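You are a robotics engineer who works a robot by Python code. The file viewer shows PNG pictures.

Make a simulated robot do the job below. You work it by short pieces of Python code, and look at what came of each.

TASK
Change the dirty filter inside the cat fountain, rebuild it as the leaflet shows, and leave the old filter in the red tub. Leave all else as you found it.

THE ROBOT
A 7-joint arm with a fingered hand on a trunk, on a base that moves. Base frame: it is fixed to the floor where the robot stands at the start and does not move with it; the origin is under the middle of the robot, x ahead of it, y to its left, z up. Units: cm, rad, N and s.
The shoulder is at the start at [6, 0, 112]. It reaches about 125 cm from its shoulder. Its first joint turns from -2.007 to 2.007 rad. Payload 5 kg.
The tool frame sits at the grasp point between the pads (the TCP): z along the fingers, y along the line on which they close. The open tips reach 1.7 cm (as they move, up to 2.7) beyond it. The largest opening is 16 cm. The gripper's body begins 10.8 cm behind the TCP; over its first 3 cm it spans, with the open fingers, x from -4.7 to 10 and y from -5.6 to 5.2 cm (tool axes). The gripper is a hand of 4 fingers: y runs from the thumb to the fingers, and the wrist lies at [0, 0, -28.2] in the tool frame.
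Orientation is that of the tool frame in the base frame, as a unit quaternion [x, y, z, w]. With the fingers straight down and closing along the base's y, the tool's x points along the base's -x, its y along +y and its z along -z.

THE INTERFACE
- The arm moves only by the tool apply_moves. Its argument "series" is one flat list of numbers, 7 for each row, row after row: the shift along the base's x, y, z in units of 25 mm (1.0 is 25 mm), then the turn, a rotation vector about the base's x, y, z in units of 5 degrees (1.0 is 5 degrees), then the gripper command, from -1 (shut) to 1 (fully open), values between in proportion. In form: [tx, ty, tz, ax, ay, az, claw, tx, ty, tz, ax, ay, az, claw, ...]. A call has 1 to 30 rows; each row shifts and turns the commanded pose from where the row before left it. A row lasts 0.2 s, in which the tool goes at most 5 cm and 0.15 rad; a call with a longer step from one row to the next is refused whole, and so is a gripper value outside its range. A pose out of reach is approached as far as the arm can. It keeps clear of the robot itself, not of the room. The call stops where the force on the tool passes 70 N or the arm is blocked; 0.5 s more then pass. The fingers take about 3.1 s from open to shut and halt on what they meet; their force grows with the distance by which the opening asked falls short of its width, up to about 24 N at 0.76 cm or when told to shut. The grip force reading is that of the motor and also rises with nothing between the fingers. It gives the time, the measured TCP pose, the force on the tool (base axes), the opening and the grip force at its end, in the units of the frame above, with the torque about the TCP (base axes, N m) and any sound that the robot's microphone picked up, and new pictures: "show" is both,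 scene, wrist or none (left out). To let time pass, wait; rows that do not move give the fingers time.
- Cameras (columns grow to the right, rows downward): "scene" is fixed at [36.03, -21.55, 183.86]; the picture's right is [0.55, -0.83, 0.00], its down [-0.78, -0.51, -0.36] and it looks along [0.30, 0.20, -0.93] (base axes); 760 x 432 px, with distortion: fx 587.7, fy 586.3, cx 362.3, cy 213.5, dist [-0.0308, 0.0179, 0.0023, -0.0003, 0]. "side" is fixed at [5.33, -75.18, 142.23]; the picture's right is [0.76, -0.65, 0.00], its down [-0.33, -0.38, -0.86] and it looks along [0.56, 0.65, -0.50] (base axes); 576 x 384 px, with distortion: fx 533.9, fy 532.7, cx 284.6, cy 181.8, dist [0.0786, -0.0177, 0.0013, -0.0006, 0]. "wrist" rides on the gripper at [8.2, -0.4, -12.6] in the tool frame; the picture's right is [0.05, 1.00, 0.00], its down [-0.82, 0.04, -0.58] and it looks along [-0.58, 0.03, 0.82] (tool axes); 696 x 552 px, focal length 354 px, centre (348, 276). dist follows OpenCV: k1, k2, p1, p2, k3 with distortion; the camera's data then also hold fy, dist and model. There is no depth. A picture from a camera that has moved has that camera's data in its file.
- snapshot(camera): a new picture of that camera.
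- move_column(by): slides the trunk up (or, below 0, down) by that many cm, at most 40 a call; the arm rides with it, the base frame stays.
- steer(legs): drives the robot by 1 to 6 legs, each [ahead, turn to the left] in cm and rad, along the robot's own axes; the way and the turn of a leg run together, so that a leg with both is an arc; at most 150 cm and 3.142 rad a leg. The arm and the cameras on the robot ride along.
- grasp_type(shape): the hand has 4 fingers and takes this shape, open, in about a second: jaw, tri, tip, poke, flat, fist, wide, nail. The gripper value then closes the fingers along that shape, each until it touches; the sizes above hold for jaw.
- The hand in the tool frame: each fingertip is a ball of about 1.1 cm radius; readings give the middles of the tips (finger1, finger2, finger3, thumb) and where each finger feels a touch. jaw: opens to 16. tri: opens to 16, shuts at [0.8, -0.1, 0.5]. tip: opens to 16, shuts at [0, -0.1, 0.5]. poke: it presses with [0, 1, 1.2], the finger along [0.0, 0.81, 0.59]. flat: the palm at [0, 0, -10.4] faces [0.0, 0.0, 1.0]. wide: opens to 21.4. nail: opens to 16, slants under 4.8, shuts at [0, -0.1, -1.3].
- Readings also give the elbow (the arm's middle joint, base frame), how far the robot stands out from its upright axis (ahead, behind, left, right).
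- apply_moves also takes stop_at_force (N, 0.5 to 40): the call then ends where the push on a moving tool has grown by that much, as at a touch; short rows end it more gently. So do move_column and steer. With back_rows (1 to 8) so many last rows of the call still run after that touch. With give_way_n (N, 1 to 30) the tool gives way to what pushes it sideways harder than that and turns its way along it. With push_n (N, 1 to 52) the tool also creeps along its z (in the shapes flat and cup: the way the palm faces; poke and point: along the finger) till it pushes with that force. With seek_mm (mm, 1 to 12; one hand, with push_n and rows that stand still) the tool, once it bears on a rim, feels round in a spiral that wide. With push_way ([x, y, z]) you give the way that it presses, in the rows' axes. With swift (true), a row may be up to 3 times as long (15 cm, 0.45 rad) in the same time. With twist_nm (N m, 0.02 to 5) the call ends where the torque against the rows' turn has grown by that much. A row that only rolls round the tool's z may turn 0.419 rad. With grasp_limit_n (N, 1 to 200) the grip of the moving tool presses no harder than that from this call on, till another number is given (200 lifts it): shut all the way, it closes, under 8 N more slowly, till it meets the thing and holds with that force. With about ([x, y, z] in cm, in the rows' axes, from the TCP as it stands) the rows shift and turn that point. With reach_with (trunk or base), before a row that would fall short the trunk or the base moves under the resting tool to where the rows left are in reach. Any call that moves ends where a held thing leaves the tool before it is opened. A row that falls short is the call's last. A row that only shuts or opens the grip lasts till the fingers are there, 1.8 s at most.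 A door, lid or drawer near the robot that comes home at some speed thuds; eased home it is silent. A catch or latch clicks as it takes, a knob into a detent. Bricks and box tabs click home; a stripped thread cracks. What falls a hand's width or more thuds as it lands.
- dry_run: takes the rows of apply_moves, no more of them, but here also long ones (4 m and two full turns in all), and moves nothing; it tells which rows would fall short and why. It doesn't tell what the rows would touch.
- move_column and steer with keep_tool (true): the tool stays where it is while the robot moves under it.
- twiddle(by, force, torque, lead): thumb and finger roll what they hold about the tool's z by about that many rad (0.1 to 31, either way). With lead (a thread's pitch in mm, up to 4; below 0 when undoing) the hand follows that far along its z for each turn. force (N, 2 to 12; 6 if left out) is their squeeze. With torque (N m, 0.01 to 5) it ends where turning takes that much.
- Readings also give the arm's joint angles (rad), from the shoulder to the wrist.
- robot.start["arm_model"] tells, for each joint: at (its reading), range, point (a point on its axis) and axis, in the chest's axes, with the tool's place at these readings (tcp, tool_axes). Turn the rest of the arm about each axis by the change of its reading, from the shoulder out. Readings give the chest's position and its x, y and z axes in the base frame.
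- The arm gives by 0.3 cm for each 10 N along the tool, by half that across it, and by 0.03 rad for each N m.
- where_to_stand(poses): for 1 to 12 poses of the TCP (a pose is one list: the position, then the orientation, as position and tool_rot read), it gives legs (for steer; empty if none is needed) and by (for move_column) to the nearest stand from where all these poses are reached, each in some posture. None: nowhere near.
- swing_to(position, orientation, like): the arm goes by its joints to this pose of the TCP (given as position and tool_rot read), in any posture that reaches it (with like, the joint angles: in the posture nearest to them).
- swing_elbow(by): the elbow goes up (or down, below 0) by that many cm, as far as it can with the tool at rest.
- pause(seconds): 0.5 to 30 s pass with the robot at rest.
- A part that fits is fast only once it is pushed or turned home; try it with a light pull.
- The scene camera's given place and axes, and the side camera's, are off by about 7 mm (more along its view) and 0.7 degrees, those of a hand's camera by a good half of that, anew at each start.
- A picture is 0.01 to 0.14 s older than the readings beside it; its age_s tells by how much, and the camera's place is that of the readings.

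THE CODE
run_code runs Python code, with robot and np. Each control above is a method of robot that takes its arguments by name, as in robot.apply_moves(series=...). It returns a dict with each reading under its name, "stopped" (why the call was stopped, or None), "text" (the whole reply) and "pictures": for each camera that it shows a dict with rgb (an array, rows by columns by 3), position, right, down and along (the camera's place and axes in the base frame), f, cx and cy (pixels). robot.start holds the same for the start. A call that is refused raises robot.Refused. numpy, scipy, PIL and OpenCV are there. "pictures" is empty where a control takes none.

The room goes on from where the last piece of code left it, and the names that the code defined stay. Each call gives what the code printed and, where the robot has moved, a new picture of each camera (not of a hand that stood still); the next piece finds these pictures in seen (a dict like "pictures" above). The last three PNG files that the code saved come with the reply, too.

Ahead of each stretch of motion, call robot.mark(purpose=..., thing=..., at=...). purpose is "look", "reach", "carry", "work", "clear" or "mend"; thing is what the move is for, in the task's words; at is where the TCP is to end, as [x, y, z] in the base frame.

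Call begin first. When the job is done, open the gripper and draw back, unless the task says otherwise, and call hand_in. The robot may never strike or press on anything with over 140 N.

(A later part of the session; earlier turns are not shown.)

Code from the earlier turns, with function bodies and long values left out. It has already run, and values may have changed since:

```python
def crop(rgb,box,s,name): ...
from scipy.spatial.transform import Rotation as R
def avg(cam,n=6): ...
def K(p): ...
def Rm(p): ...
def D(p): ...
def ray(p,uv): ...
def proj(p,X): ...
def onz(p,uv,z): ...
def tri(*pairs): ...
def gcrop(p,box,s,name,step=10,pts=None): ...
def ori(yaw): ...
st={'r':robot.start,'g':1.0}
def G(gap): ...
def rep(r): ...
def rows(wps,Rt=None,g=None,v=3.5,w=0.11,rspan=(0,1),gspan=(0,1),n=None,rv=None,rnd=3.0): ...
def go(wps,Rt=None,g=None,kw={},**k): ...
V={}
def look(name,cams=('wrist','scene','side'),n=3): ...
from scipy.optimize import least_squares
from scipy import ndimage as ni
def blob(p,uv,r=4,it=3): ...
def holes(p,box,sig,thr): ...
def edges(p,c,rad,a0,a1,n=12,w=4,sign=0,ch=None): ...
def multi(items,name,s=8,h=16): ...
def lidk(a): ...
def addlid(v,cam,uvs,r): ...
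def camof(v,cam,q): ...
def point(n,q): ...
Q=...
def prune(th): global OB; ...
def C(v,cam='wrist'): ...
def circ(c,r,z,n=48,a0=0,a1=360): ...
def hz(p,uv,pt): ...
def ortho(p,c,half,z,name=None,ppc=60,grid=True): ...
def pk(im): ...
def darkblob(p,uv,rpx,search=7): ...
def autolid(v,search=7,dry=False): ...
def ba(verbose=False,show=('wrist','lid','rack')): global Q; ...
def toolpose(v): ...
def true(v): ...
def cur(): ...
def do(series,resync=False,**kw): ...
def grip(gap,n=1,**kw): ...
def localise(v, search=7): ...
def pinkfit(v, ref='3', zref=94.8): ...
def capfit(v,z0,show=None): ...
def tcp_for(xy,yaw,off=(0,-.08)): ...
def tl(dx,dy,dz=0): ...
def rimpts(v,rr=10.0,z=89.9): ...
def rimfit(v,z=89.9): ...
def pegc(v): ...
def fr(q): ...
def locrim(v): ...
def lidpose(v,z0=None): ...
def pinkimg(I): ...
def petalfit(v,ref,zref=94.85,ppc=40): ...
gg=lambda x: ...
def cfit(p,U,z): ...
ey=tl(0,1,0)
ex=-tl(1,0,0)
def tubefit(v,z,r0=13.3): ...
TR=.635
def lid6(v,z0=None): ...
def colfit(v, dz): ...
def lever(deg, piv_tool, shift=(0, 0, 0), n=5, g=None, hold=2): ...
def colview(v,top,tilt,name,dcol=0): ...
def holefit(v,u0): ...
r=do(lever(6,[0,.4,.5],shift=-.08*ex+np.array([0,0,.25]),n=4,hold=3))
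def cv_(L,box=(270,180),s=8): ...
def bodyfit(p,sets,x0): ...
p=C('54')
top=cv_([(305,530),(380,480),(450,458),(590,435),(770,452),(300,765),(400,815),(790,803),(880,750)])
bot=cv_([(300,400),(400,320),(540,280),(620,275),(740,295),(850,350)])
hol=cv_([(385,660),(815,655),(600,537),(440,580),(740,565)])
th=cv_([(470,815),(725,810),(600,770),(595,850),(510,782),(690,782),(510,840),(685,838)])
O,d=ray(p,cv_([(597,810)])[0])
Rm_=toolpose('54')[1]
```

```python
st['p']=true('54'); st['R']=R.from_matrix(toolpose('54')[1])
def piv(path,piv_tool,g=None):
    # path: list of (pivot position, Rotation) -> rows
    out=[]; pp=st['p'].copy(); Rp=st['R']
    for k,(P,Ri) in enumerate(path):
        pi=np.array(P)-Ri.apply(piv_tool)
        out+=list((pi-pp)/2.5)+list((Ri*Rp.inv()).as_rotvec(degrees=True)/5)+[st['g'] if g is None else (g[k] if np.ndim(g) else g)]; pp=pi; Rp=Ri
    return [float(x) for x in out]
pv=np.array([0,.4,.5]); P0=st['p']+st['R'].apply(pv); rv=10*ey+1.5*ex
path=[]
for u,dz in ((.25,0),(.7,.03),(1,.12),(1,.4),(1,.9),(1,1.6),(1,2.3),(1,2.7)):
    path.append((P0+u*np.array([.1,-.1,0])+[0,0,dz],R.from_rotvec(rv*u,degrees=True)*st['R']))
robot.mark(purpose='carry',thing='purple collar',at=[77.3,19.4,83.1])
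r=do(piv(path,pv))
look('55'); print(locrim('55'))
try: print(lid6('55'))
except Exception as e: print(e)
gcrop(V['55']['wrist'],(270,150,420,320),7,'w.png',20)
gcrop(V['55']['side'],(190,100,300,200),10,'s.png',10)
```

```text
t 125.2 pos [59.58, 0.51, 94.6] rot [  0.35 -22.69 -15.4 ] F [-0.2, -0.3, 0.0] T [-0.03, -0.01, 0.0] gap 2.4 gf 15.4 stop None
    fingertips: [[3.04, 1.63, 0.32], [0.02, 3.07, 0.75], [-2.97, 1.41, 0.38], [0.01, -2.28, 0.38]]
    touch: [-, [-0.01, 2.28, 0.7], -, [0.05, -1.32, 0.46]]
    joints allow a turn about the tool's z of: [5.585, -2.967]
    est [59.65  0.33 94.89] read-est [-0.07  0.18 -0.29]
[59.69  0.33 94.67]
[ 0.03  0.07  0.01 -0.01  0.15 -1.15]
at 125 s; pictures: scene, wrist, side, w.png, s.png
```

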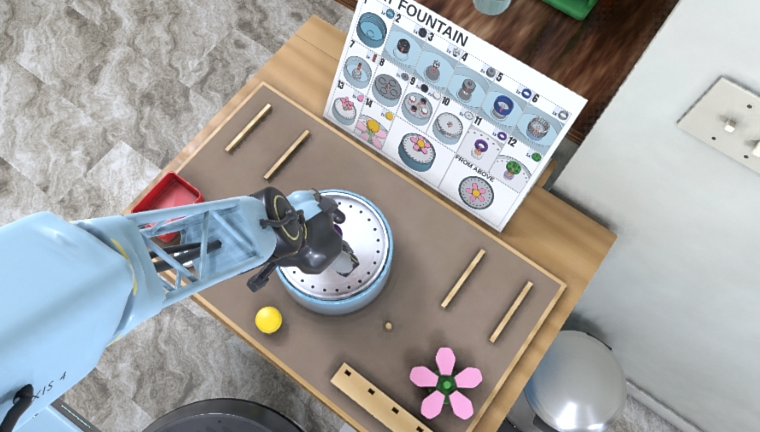

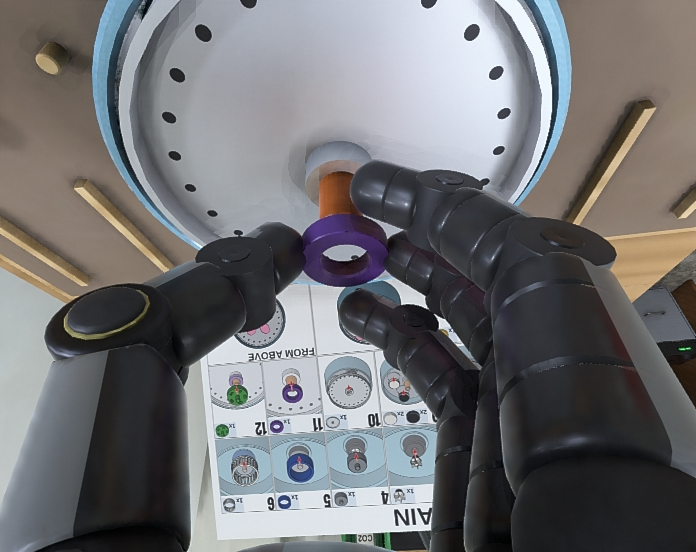

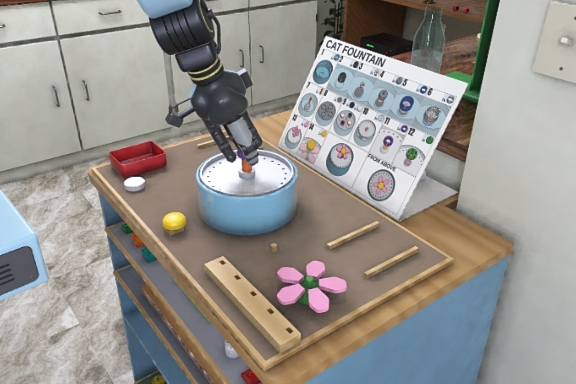

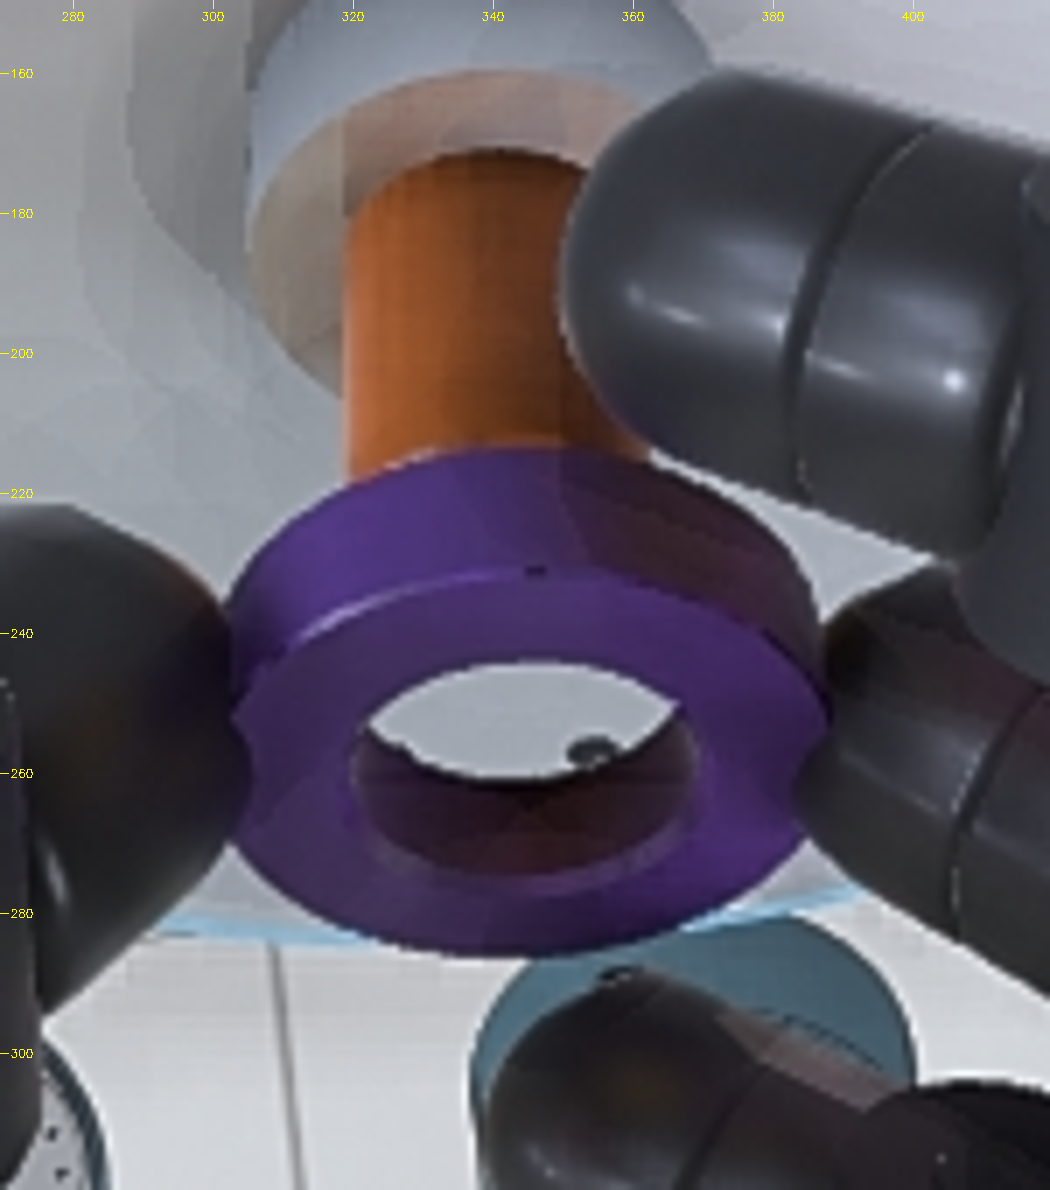

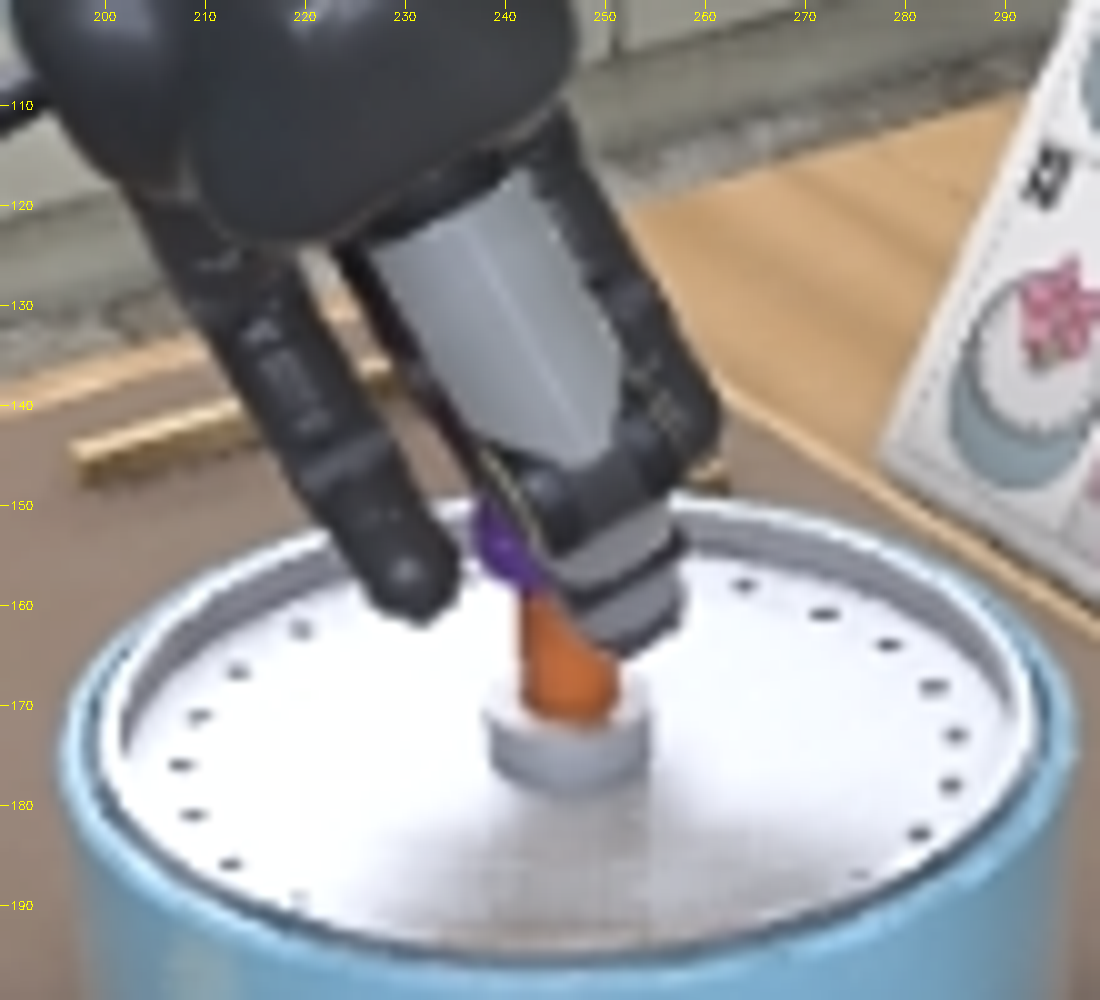

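```python
st['p']=true('55'); st['R']=R.from_matrix(toolpose('55')[1])
rb0=np.array([65.9,20.5]); rb1=np.array([78.7,19.6]); ub=(rb1-rb0)/np.linalg.norm(rb1-rb0)
cp=rb1-2.2*ub
exb=np.r_[ub,0]; eyb=np.array([-ub[1],ub[0],0])
Rt=R.from_rotvec(1.5*exb,degrees=True)*ori(-4)
T=np.r_[cp,84.6]-Rt.apply([0,.15,.5]); print(T)
r=go([st['p']+[0.3,0.4,2.2],[T[0]-1.5,T[1]-1.5,95],T],Rt,G(2.8),v=3.5,rspan=(.05,.85),gspan=(.75,.95),rnd=5)
look('56')
gcrop(V['56']['wrist'],(220,100,480,340),4,'w.png',20)
```

```text
[76.49 19.59 85.1 ]
t 128.3 pos [76.33, 19.61, 85.15] rot [ 1.38  0.23 -4.24] F [-0.3, 0.1, 1.0] T [-0.03, -0.04, -0.02] gap 2.71 gf 0.1 stop None
    fingertips: [[3.08, 1.72, 0.44], [0.03, 3.27, 0.71], [-3.0, 1.62, 0.37], [0.02, -2.62, 0.33]]
    touch: [-, [0.04, 2.27, 0.69], -, [-0.01, -1.39, 0.48]]
    joints allow a turn about the tool's z of: [4.887, -2.443]
    est [76.49 19.59 85.1 ] read-est [-0.16  0.02  0.05]
at 128 s; pictures: scene, wrist, side, w.png
```

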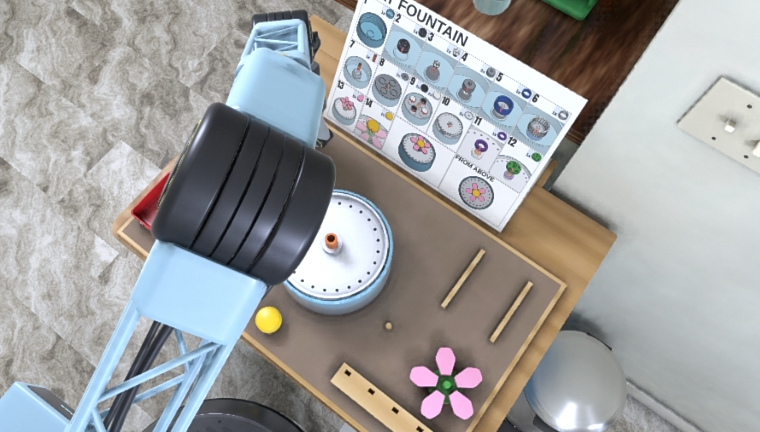

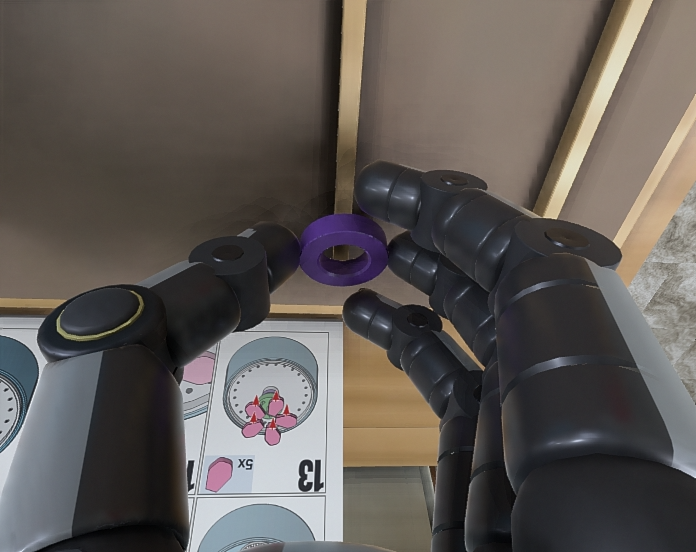

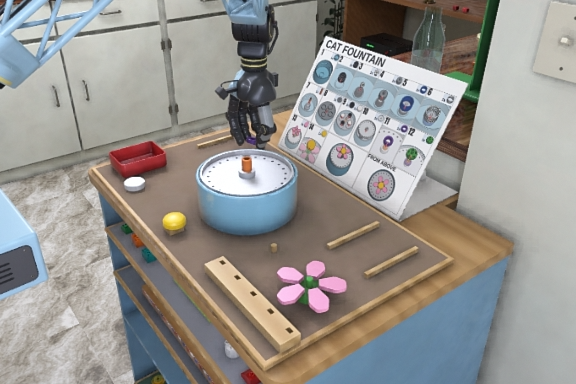

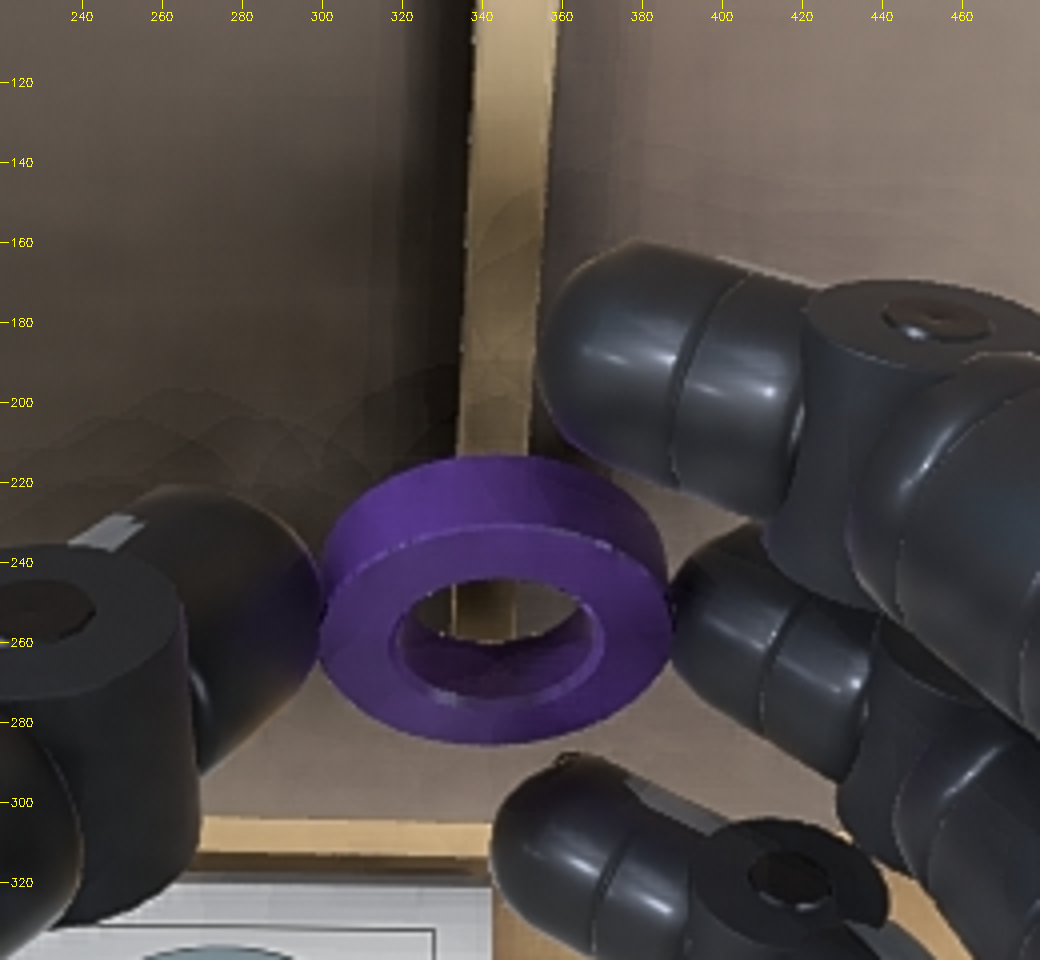

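```python
Q['v56']=np.zeros(6); p=C('56'); P,Rm_=toolpose('56'); print(P)
cv4=lambda L:cv_(L,(220,100),4)
top=cv4([(322,625),(360,565),(420,535),(495,523),(570,532),(630,562),(670,620),(640,690),(570,732),(490,745),(410,732),(345,685)])
bot=cv4([(335,535),(380,485),(440,461),(495,455),(560,463),(620,490)])
c_,t_,res=bodyfit(p,[(top,0,1.86),(bot,-.95,1.86)],[76.4,19.8,85.1]); print(c_,t_,res)
n=np.r_[np.tan(np.radians(t_)),1]; n/=np.linalg.norm(n); cm=c_-.475*n; print('mid',cm,'tool',Rm_.T@(cm-P))
for L in ([(476,5),(466,250),(457,450),(452,610)],[(557,5),(541,250),(528,450),(516,620)]):
    print([np.round(onz(p,u,82.14)[:2],2) for u in cv4(L)])
print('rail at collar', rb0[1]+(cm[0]-rb0[0])*ub[1]/ub[0])
```

```text
[76.34 19.61 85.08]
[76.66 20.08 84.61] [17.61 -0.31] [ 0.01  0.01 -0.   -0.01 -0.   -0.01  0.02 -0.03 -0.01  0.02  0.01 -0.05
 -0.01  0.01  0.   -0.01 -0.    0.02]
mid [76.51 20.08 84.15] tool [-0.15  0.46  0.93]
[array([70.81, 20.07]), array([73.2 , 19.89]), array([75.54, 19.7 ]), array([77.73, 19.55])]
[array([70.83, 20.87]), array([73.22, 20.7 ]), array([75.56, 20.53]), array([77.91, 20.35])]
rail at collar 19.753688989474245
at 128 s; pictures: none, as the robot has not moved
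```

```python
st['p']=P.copy(); st['R']=R.from_matrix(Rm_)
T=np.array([P[0],P[1]+.06,83.33])
s=rows([T],None,None,n=7)+[0,0,0,0,0,0,st['g']]*2
r=do(s)
look('57'); Q['v57']=np.zeros(6)
gcrop(V['57']['wrist'],(220,100,480,340),4,'w.png',20)
gcrop(V['57']['side'],(210,110,290,170),12,'s.png',10)
```

```text
t 130.4 pos [76.3, 19.73, 83.39] rot [ 1.38  0.23 -4.24] F [0.4, 0.5, -0.1] T [-0.05, 0.01, 0.02] gap 2.78 gf 0.3 stop None
    mean force: [0.12, 0.61, 0.0]
    fingertips: [[3.08, 1.72, 0.44], [0.03, 3.27, 0.71], [-3.0, 1.62, 0.37], [-0.07, -2.46, 0.39]]
    touch: [-, [0.0, 2.25, 0.69], -, [0.07, -1.24, 0.41]]
    joints allow a turn about the tool's z of: [4.887, -2.443]
    est [76.34 19.67 83.33] read-est [-0.04  0.06  0.06]
at 130 s; pictures: scene, wrist, side, w.png, s.png
```

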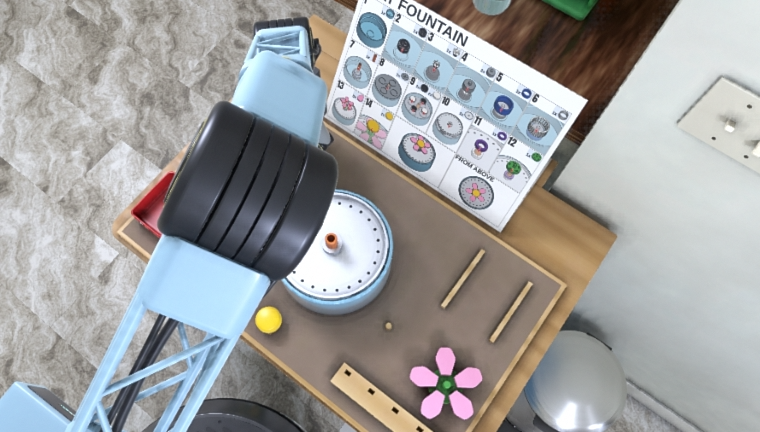

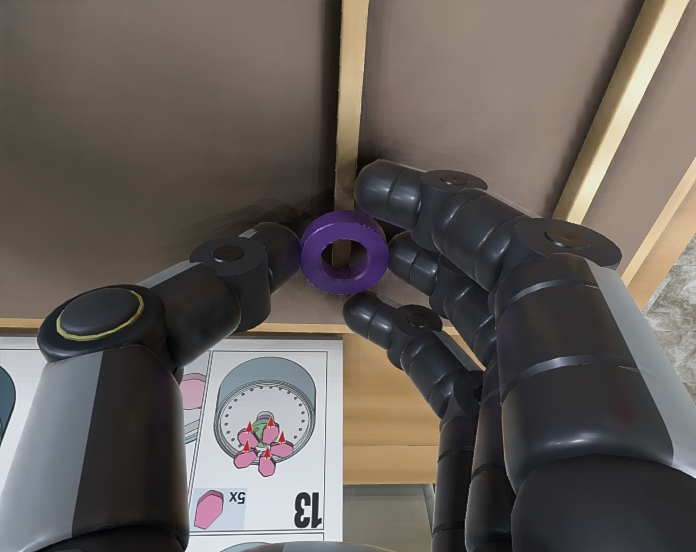

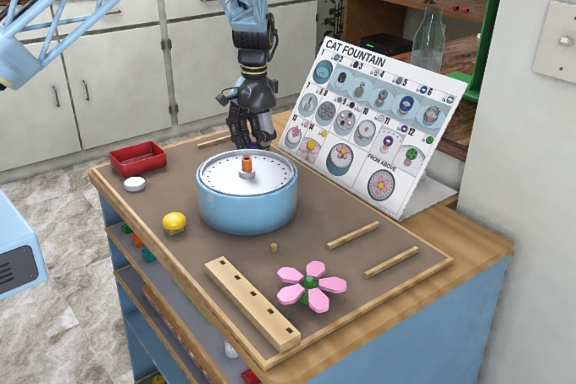

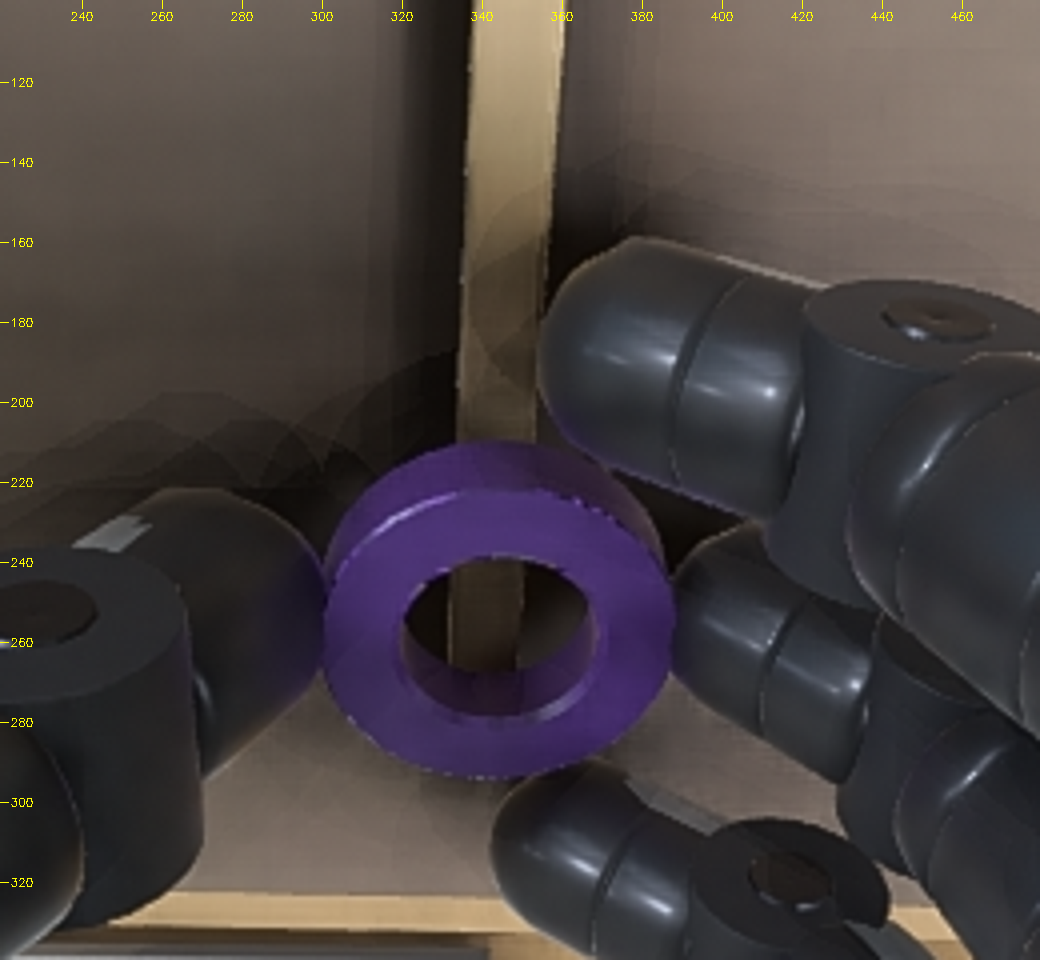

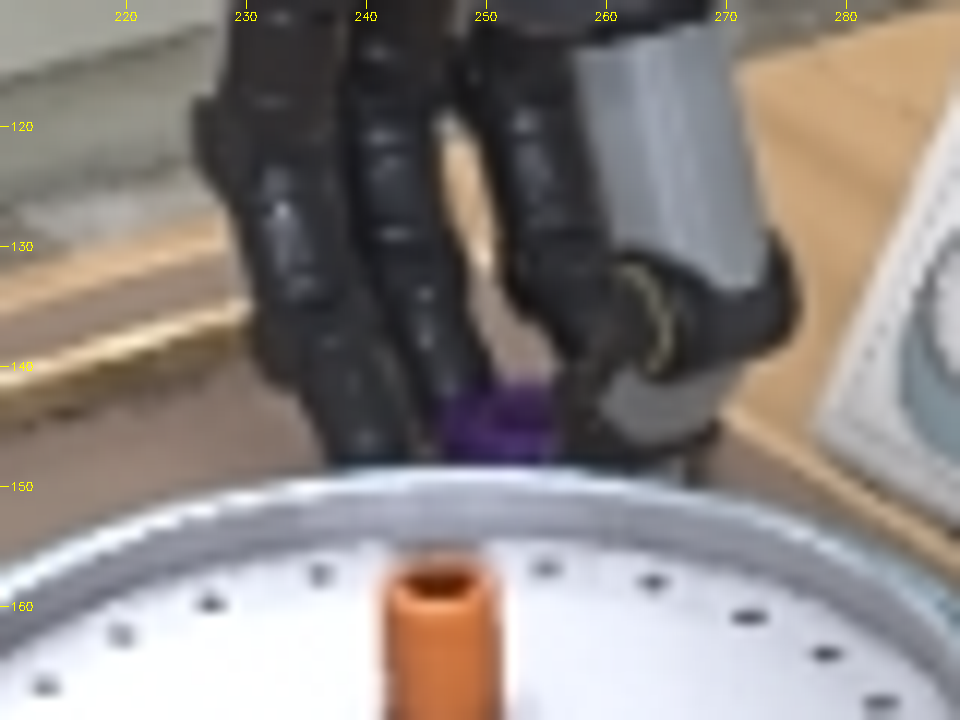

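```python
p=C('57'); P,Rm_=toolpose('57')
top=cv4([(322,630),(350,555),(420,503),(497,490),(575,502),(640,550),(673,630),(640,715),(570,765),(490,779),(410,762),(345,705)])
print(cfit(p,top,83.09), P)
for L in ([(472,5),(462,250),(456,430),(448,610)],[(564,5),(548,250),(536,430),(521,620)]): print([np.round(onz(p,u,82.14)[:2],2) for u in cv4(L)])
COLPARK=dict(p=st['p'].copy(),R=st['R'],read=P.copy())
robot.mark(purpose='clear',thing='purple collar',at=[76.3,19.7,87])
l=Q['lid']; lidc=l[:2]+np.array([.03,.07]); print(l)
Rt=R.from_rotvec(2*exb,degrees=True)*ori(-4)
TL=np.r_[lidc,90.45]-Rt.apply([0,.25,.5]); print(TL)
s=[0,0,0,0,0,0,G(3.8),0,0,0,0,0,0,G(4.8),0,0,.02,0,0,0,G(4.8)]
r=do(s)
robot.mark(purpose='reach',thing='steel lid',at=[float(x) for x in TL])
r=go([st['p']+[0,0,12.5],[TL[0],TL[1],97],TL+[0,0,.9]],Rt,None,v=3.5,rnd=5)
look('58'); print(locrim('58')); print(lid6('58'))
gcrop(V['58']['wrist'],(220,100,480,340),4,'w.png',20)
```

```text
[76.47 20.18  1.83] [76.33 19.71 83.29]
[array([70.51, 20.13]), array([72.62, 19.96]), array([74.46, 19.83]), array([76.62, 19.65])]
[array([70.53, 20.92]), array([72.65, 20.78]), array([74.49, 20.65]), array([76.78, 20.46])]
[59.9   0.71 89.03  7.8  -0.07]
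[59.91  0.51 90.94]
t 132.2 pos [76.37, 19.62, 83.28] rot [ 1.38  0.11 -4.24] F [0.8, -0.6, 0.2] T [0.0, 0.03, -0.01] gap 4.76 gf 0.2 stop None
    fingertips: [[3.07, 3.44, 0.58], [-0.01, 3.54, 0.59], [-3.03, 3.37, 0.51], [0.01, -3.67, 0.41]]
    joints allow a turn about the tool's z of: [4.887, -2.443]
    est [76.34 19.67 83.38] read-est [ 0.03 -0.05 -0.1 ]
t 135.9 pos [59.94, 0.51, 91.83] rot [ 2.18 -0.11 -3.67] F [0.7, 0.5, -0.3] T [0.02, 0.03, 0.02] gap 4.74 gf 0.1 stop None
    fingertips: [[3.07, 3.44, 0.58], [-0.01, 3.54, 0.59], [-3.03, 3.37, 0.51], [0.01, -3.67, 0.41]]
    joints allow a turn about the tool's z of: [5.585, -2.443]
    est [59.91  0.51 91.84] read-est [ 0.03 -0.   -0.01]
[59.97  0.53 91.88]
[ 0.03  0.07 -0.   -0.18  0.04 -0.99]
at 136 s; pictures: scene, wrist, side, w.png
```

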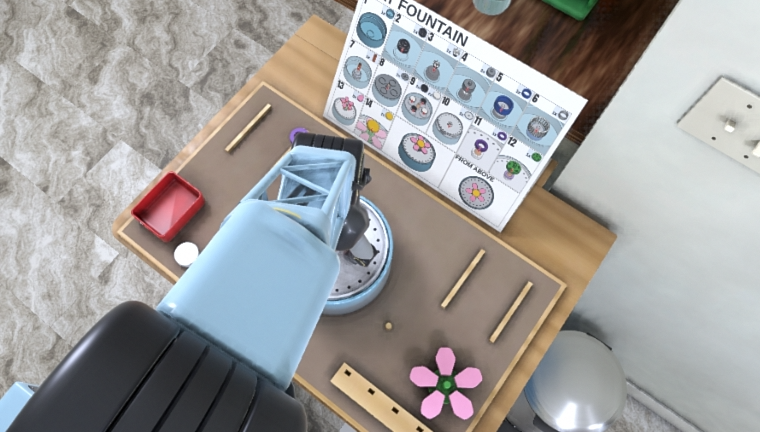

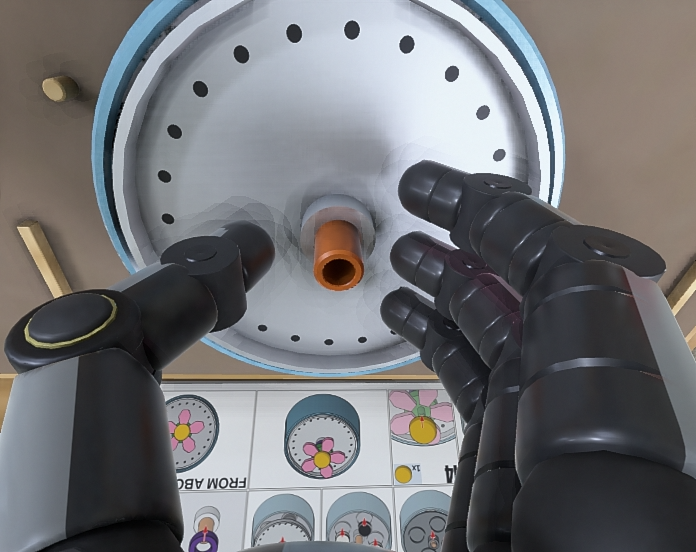

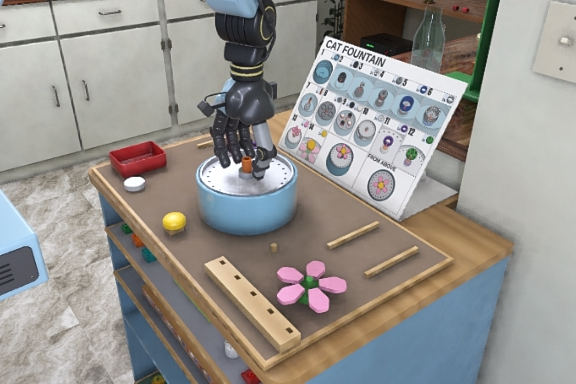

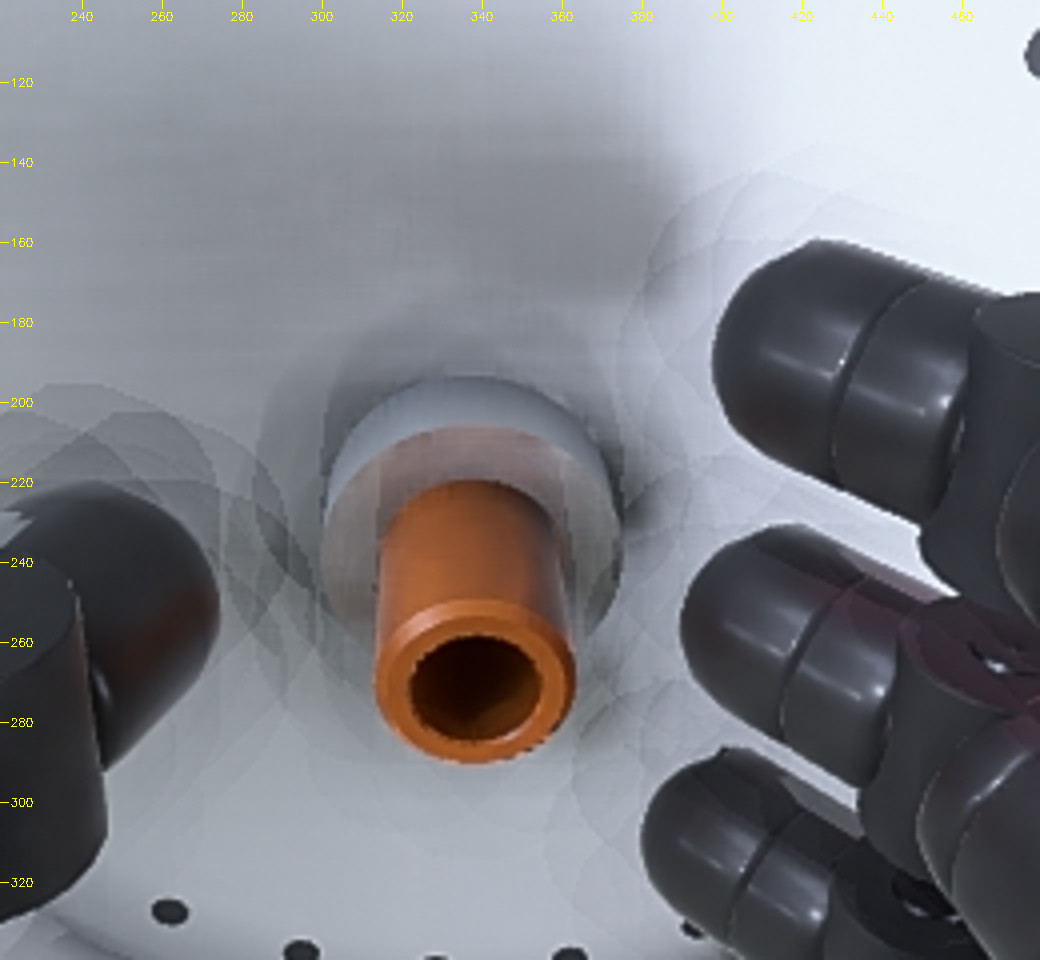

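```python
print(tubefit('58',92.8))
p=C('58'); nk=cv4([(322,535),(345,478),(400,438),(470,426),(540,437),(595,475),(622,545),(610,605),(335,595)])
for z in (90.3,90.42,90.55): print(z,cfit(p,nk,z))
st['p']=true('58'); st['R']=R.from_matrix(toolpose('58')[1])
T=np.array([59.92,0.52,90.86])
s=rows([T],None,G(3.6),n=4)
for g in (2.9,2.3,1.7,1.5,1.5,1.5,1.5): s+=[0,0,0,0,0,0,G(g)]
r=do(s)
look('59'); print(locrim('59')); print(lid6('59'))
gcrop(V['59']['wrist'],(220,100,480,340),4,'w.png',20)
```

```text
(array([59.91,  0.76, 92.79]), array([59.91,  0.76,  0.63]))
90.3 [59.9   0.79  1.69]
90.42 [59.83  0.79  1.67]
90.55 [59.76  0.78  1.66]
t 138.8 pos [59.96, 0.39, 90.98] rot [ 2.18 -0.11 -3.67] F [-1.0, -4.1, 4.0] T [-0.01, -0.01, 0.03] gap 2.29 gf 23.5 stop None
    mean force: [-0.51, -2.41, 1.96]
    fingertips: [[3.0, 1.21, 0.34], [0.02, 3.0, 0.71], [-3.01, 1.12, 0.29], [0.0, -2.0, 0.26]]
    touch: [-, [-0.17, 2.18, 0.78], -, [0.06, -1.22, 0.78]]
    joints allow a turn about the tool's z of: [5.585, -2.443]
    est [59.92  0.52 90.86] read-est [ 0.04 -0.13  0.12]
[59.83  0.39 90.96]
[ 0.05  0.21  0.01 -1.09  0.23 -1.91]
at 139 s; pictures: scene, wrist, side, w.png
```

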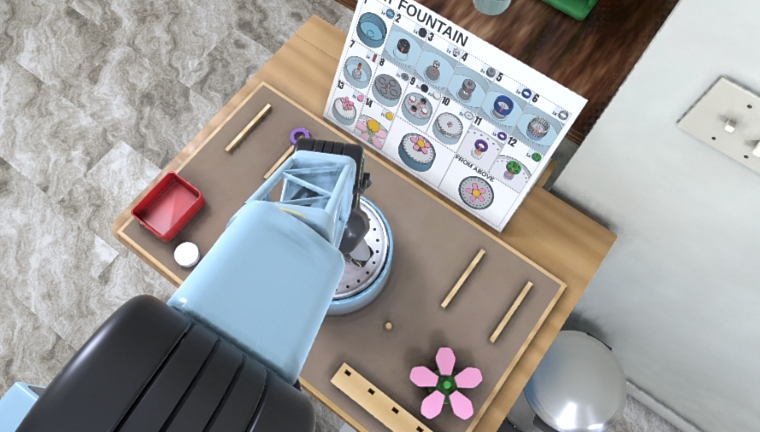

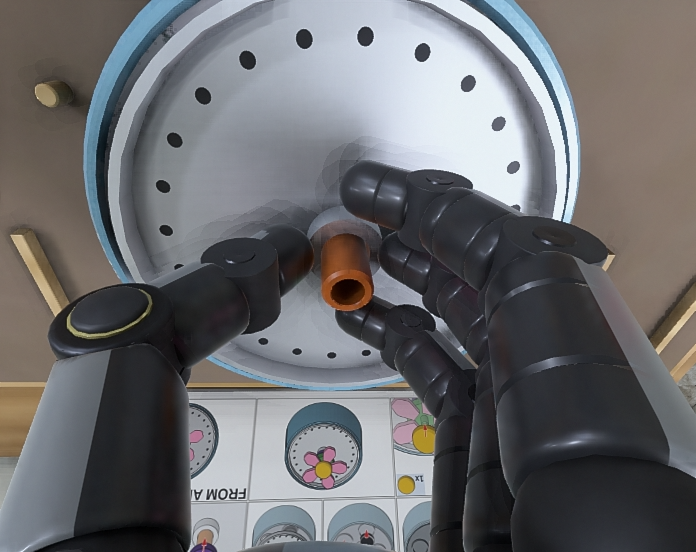

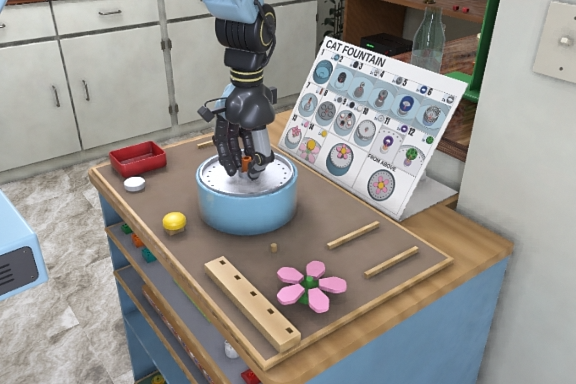

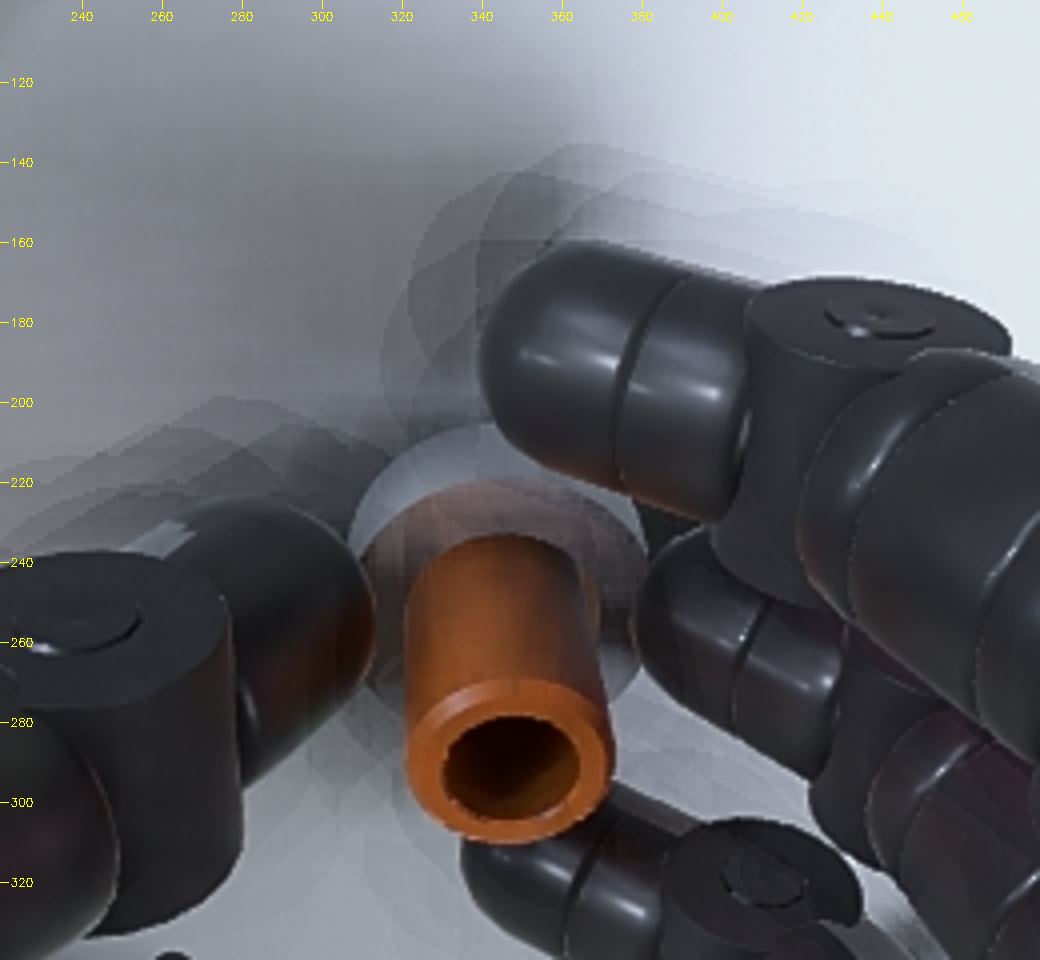

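```python
st['p']=true('59')+np.array([0,.05,-.05]); st['R']=R.from_matrix(toolpose('59')[1])
robot.mark(purpose='mend',thing='steel lid',at=[59.92,.5,90.72])
Rt=R.from_rotvec(3.2*exb,degrees=True)*ori(-4)
s=[0,0,0,0,0,0,G(2.6),0,0,0,0,0,0,G(3.7)]; st['g']=G(3.7)
s+=rows([[59.9,.5,90.72]],Rt,None,n=3)+[0,0,0,0,0,0,G(3.7)]*2
r=do(s)
look('60'); print(locrim('60')); print(lid6('60'))
p,Rm_=toolpose('60'); print(true('60')+np.array(r['fingertips'])@Rm_.T)
```

```text
t 141.7 pos [60.0, 0.48, 90.79] rot [ 3.09 -0.34 -4.24] F [-1.0, 0.6, 1.9] T [-0.02, 0.02, -0.01] gap 3.77 gf 0.0 stop None
    mean force: [-0.27, -0.16, 2.46]
    fingertips: [[2.98, 2.92, 0.52], [-0.06, 3.01, 0.6], [-2.99, 2.84, 0.61], [0.0, -3.19, 0.39]]
    touch: [-, [0.0, 2.34, 1.0], -, [0.1, -3.49, 1.89]]
    joints allow a turn about the tool's z of: [5.585, -2.443]
    est [59.9   0.5  90.72] read-est [ 0.1  -0.02  0.07]
[59.94  0.49 90.84]
[ 0.05  0.19  0.06  2.47 -0.24 -2.16]
[[57.19  3.65 90.47]
 [60.23  3.52 90.41]
 [63.14  3.13 90.41]
 [59.71 -2.66 90.28]]
at 142 s; pictures: scene, wrist, side
```

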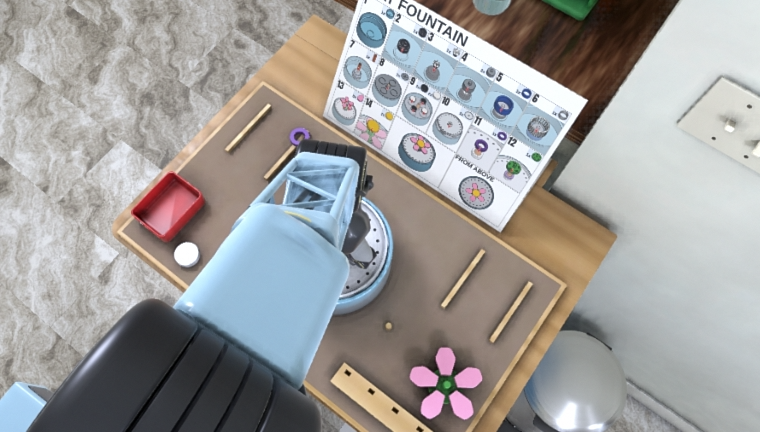

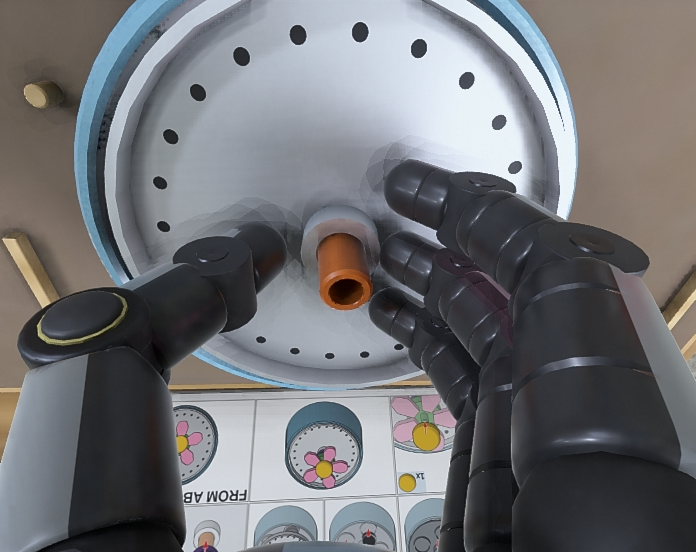

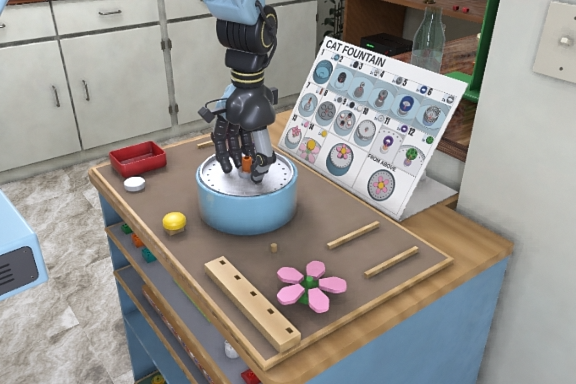

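```python
st['p']=true('60')+np.array([0,0,-.07]); st['R']=R.from_matrix(toolpose('60')[1])
Rt=R.from_rotvec(1.0*exb,degrees=True)*ori(-4)
s=rows([[59.9,.42,90.85]],Rt,G(2.1),n=3)+[0,0,0,0,0,0,G(2.1)]*3
r=do(s)
look('61'); print(locrim('61')); print(lid6('61'))
gcrop(V['61']['wrist'],(220,100,480,340),4,'w.png',20)
```

```text
t 143.4 pos [59.92, 0.46, 90.76] rot [ 1.26  0.   -3.55] F [-0.3, -1.7, 3.5] T [-0.02, 0.02, 0.05] gap 2.38 gf 14.6 stop None
    mean force: [-0.56, -2.61, 1.71]
    fingertips: [[2.99, 1.25, 0.24], [0.07, 2.9, 0.67], [-2.94, 1.26, 0.36], [-0.02, -2.2, 0.22]]
    touch: [-, [-0.17, 2.23, 0.72], -, [0.06, -1.14, 0.59]]
    joints allow a turn about the tool's z of: [5.585, -2.443]
    est [59.9   0.42 90.85] read-est [ 0.02  0.04 -0.09]
[59.91  0.42 90.8 ]
[ 0.04  0.19 -0.   -0.09  0.14 -3.58]
at 143 s; pictures: scene, wrist, side, w.png
```

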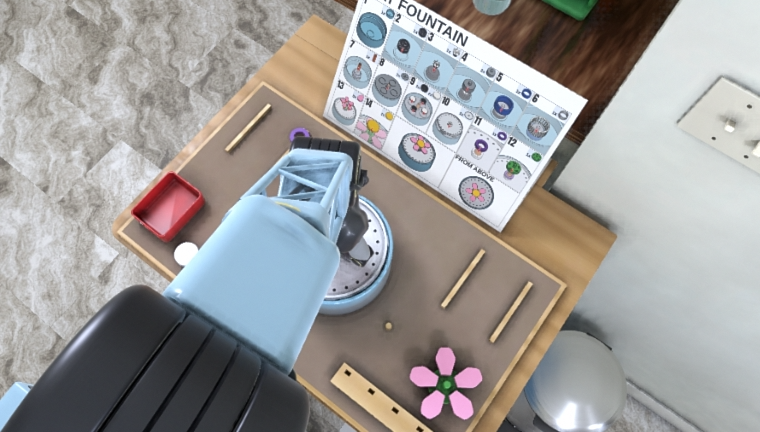

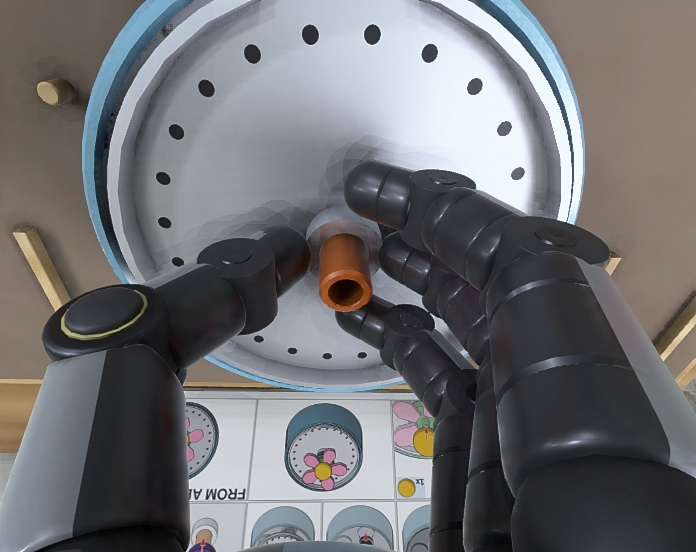

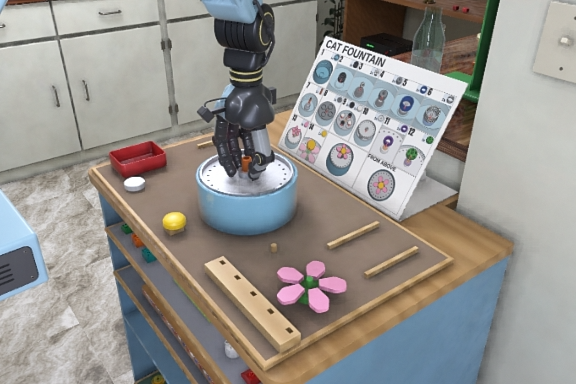

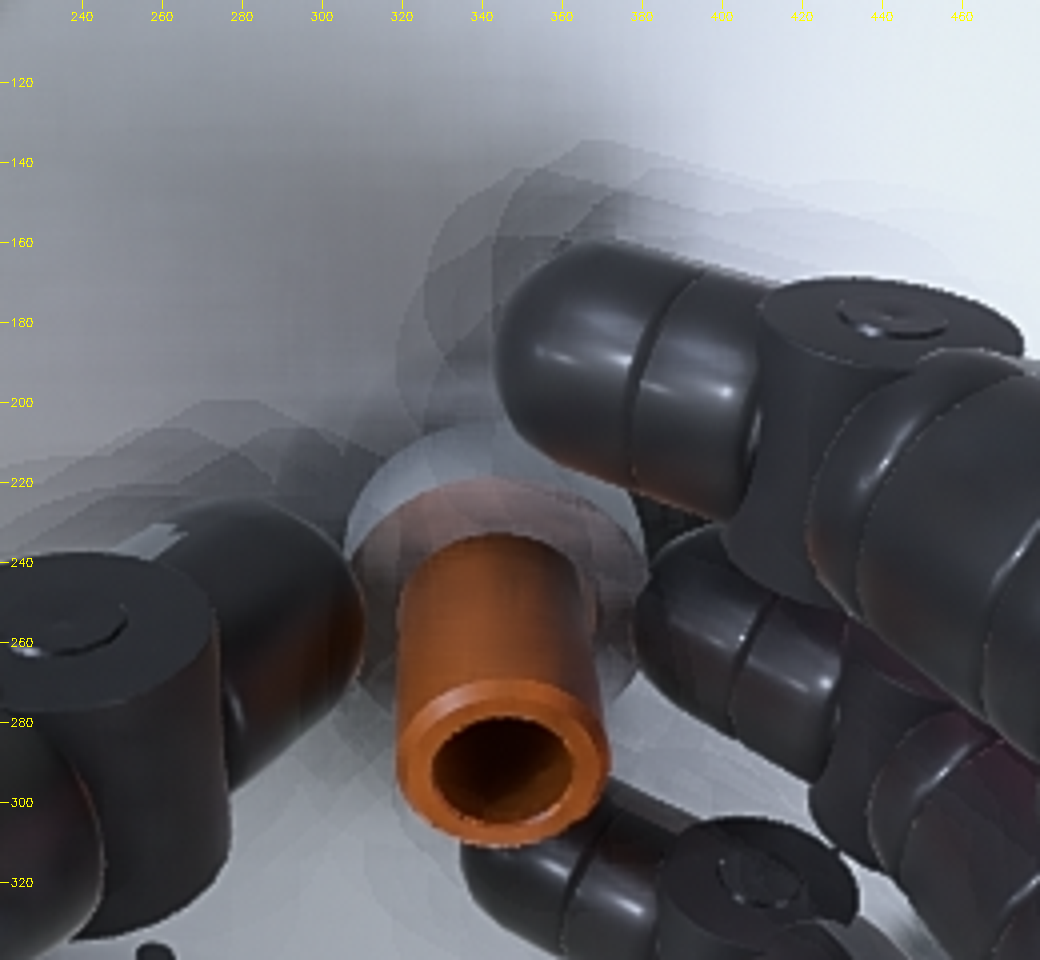

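```python
st['p']=true('61'); st['R']=R.from_matrix(toolpose('61')[1])
robot.mark(purpose='carry',thing='steel lid',at=[68.9,-26.1,84.4])
g=st['g']
s=[-.02/2.5,-.15/2.5,0,0,0,0,g, -.02/2.5,-.11/2.5,.1/2.5,0,0,0,g, 0,0,.3/2.5,0,0,0,g, 0,0,.5/2.5,0,0,0,g, 0,0,.5/2.5,0,0,0,g, 0,0,.2/2.5,0,0,0,g]+[0,0,0,0,0,0,g]*3
r=do(s)
look('62'); print(locrim('62')); print(lid6('62',90.6)); print(tubefit('62',92.8))
def lidtool(v,z0):
    e=lid6(v,z0); P=true(v); Rm_=R.from_rotvec(Q['v'+v][3:]).as_matrix()@toolpose(v)[1]; c=Q['lid'][:3]+e[:3]; n=R.from_rotvec(e[3:],degrees=True).apply([0,0,1])
    return Rm_.T@(c-P),np.degrees(Rm_.T@n)[:2]
print(lidtool('61',89.05),lidtool('62',90.6))
gcrop(V['62']['side'],(190,110,310,220),9,'s.png',10)
```

```text
t 145.5 pos [59.82, 0.3, 92.37] rot [ 1.26  0.   -3.55] F [-0.4, 0.6, 0.0] T [-0.01, -0.02, 0.0] gap 2.04 gf 0.1 stop stopped in row 9: the held thing left the tool; the commanded pose is now the measured one
    mean force: [-0.3, 0.44, 0.28]
    fingertips: [[3.03, 2.06, 0.6], [-0.05, 2.08, 0.55], [-3.0, 1.95, 0.6], [-0.04, -2.33, 0.35]]
    touch: [-, [-0.09, 1.19, 0.65], -, -]
    joints allow a turn about the tool's z of: [5.585, -2.443]
    stopped in row 9: the held thing left the tool; the commanded pose is now the measured one
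    est [59.82  0.3  92.37] read-est [0. 0. 0.]
[59.81  0.3  92.39]
[-0.05 -0.15 -0.   -0.21  0.07 -5.62]
(array([59.72,  0.4 , 93.15]), array([59.96,  0.4 ,  0.65]))
(array([-0.  ,  0.44,  1.78]), array([-0.01,  1.47])) (array([-0.03,  0.19,  3.36]), array([-0.01,  1.49]))
at 145 s; pictures: scene, wrist, side, s.png
```

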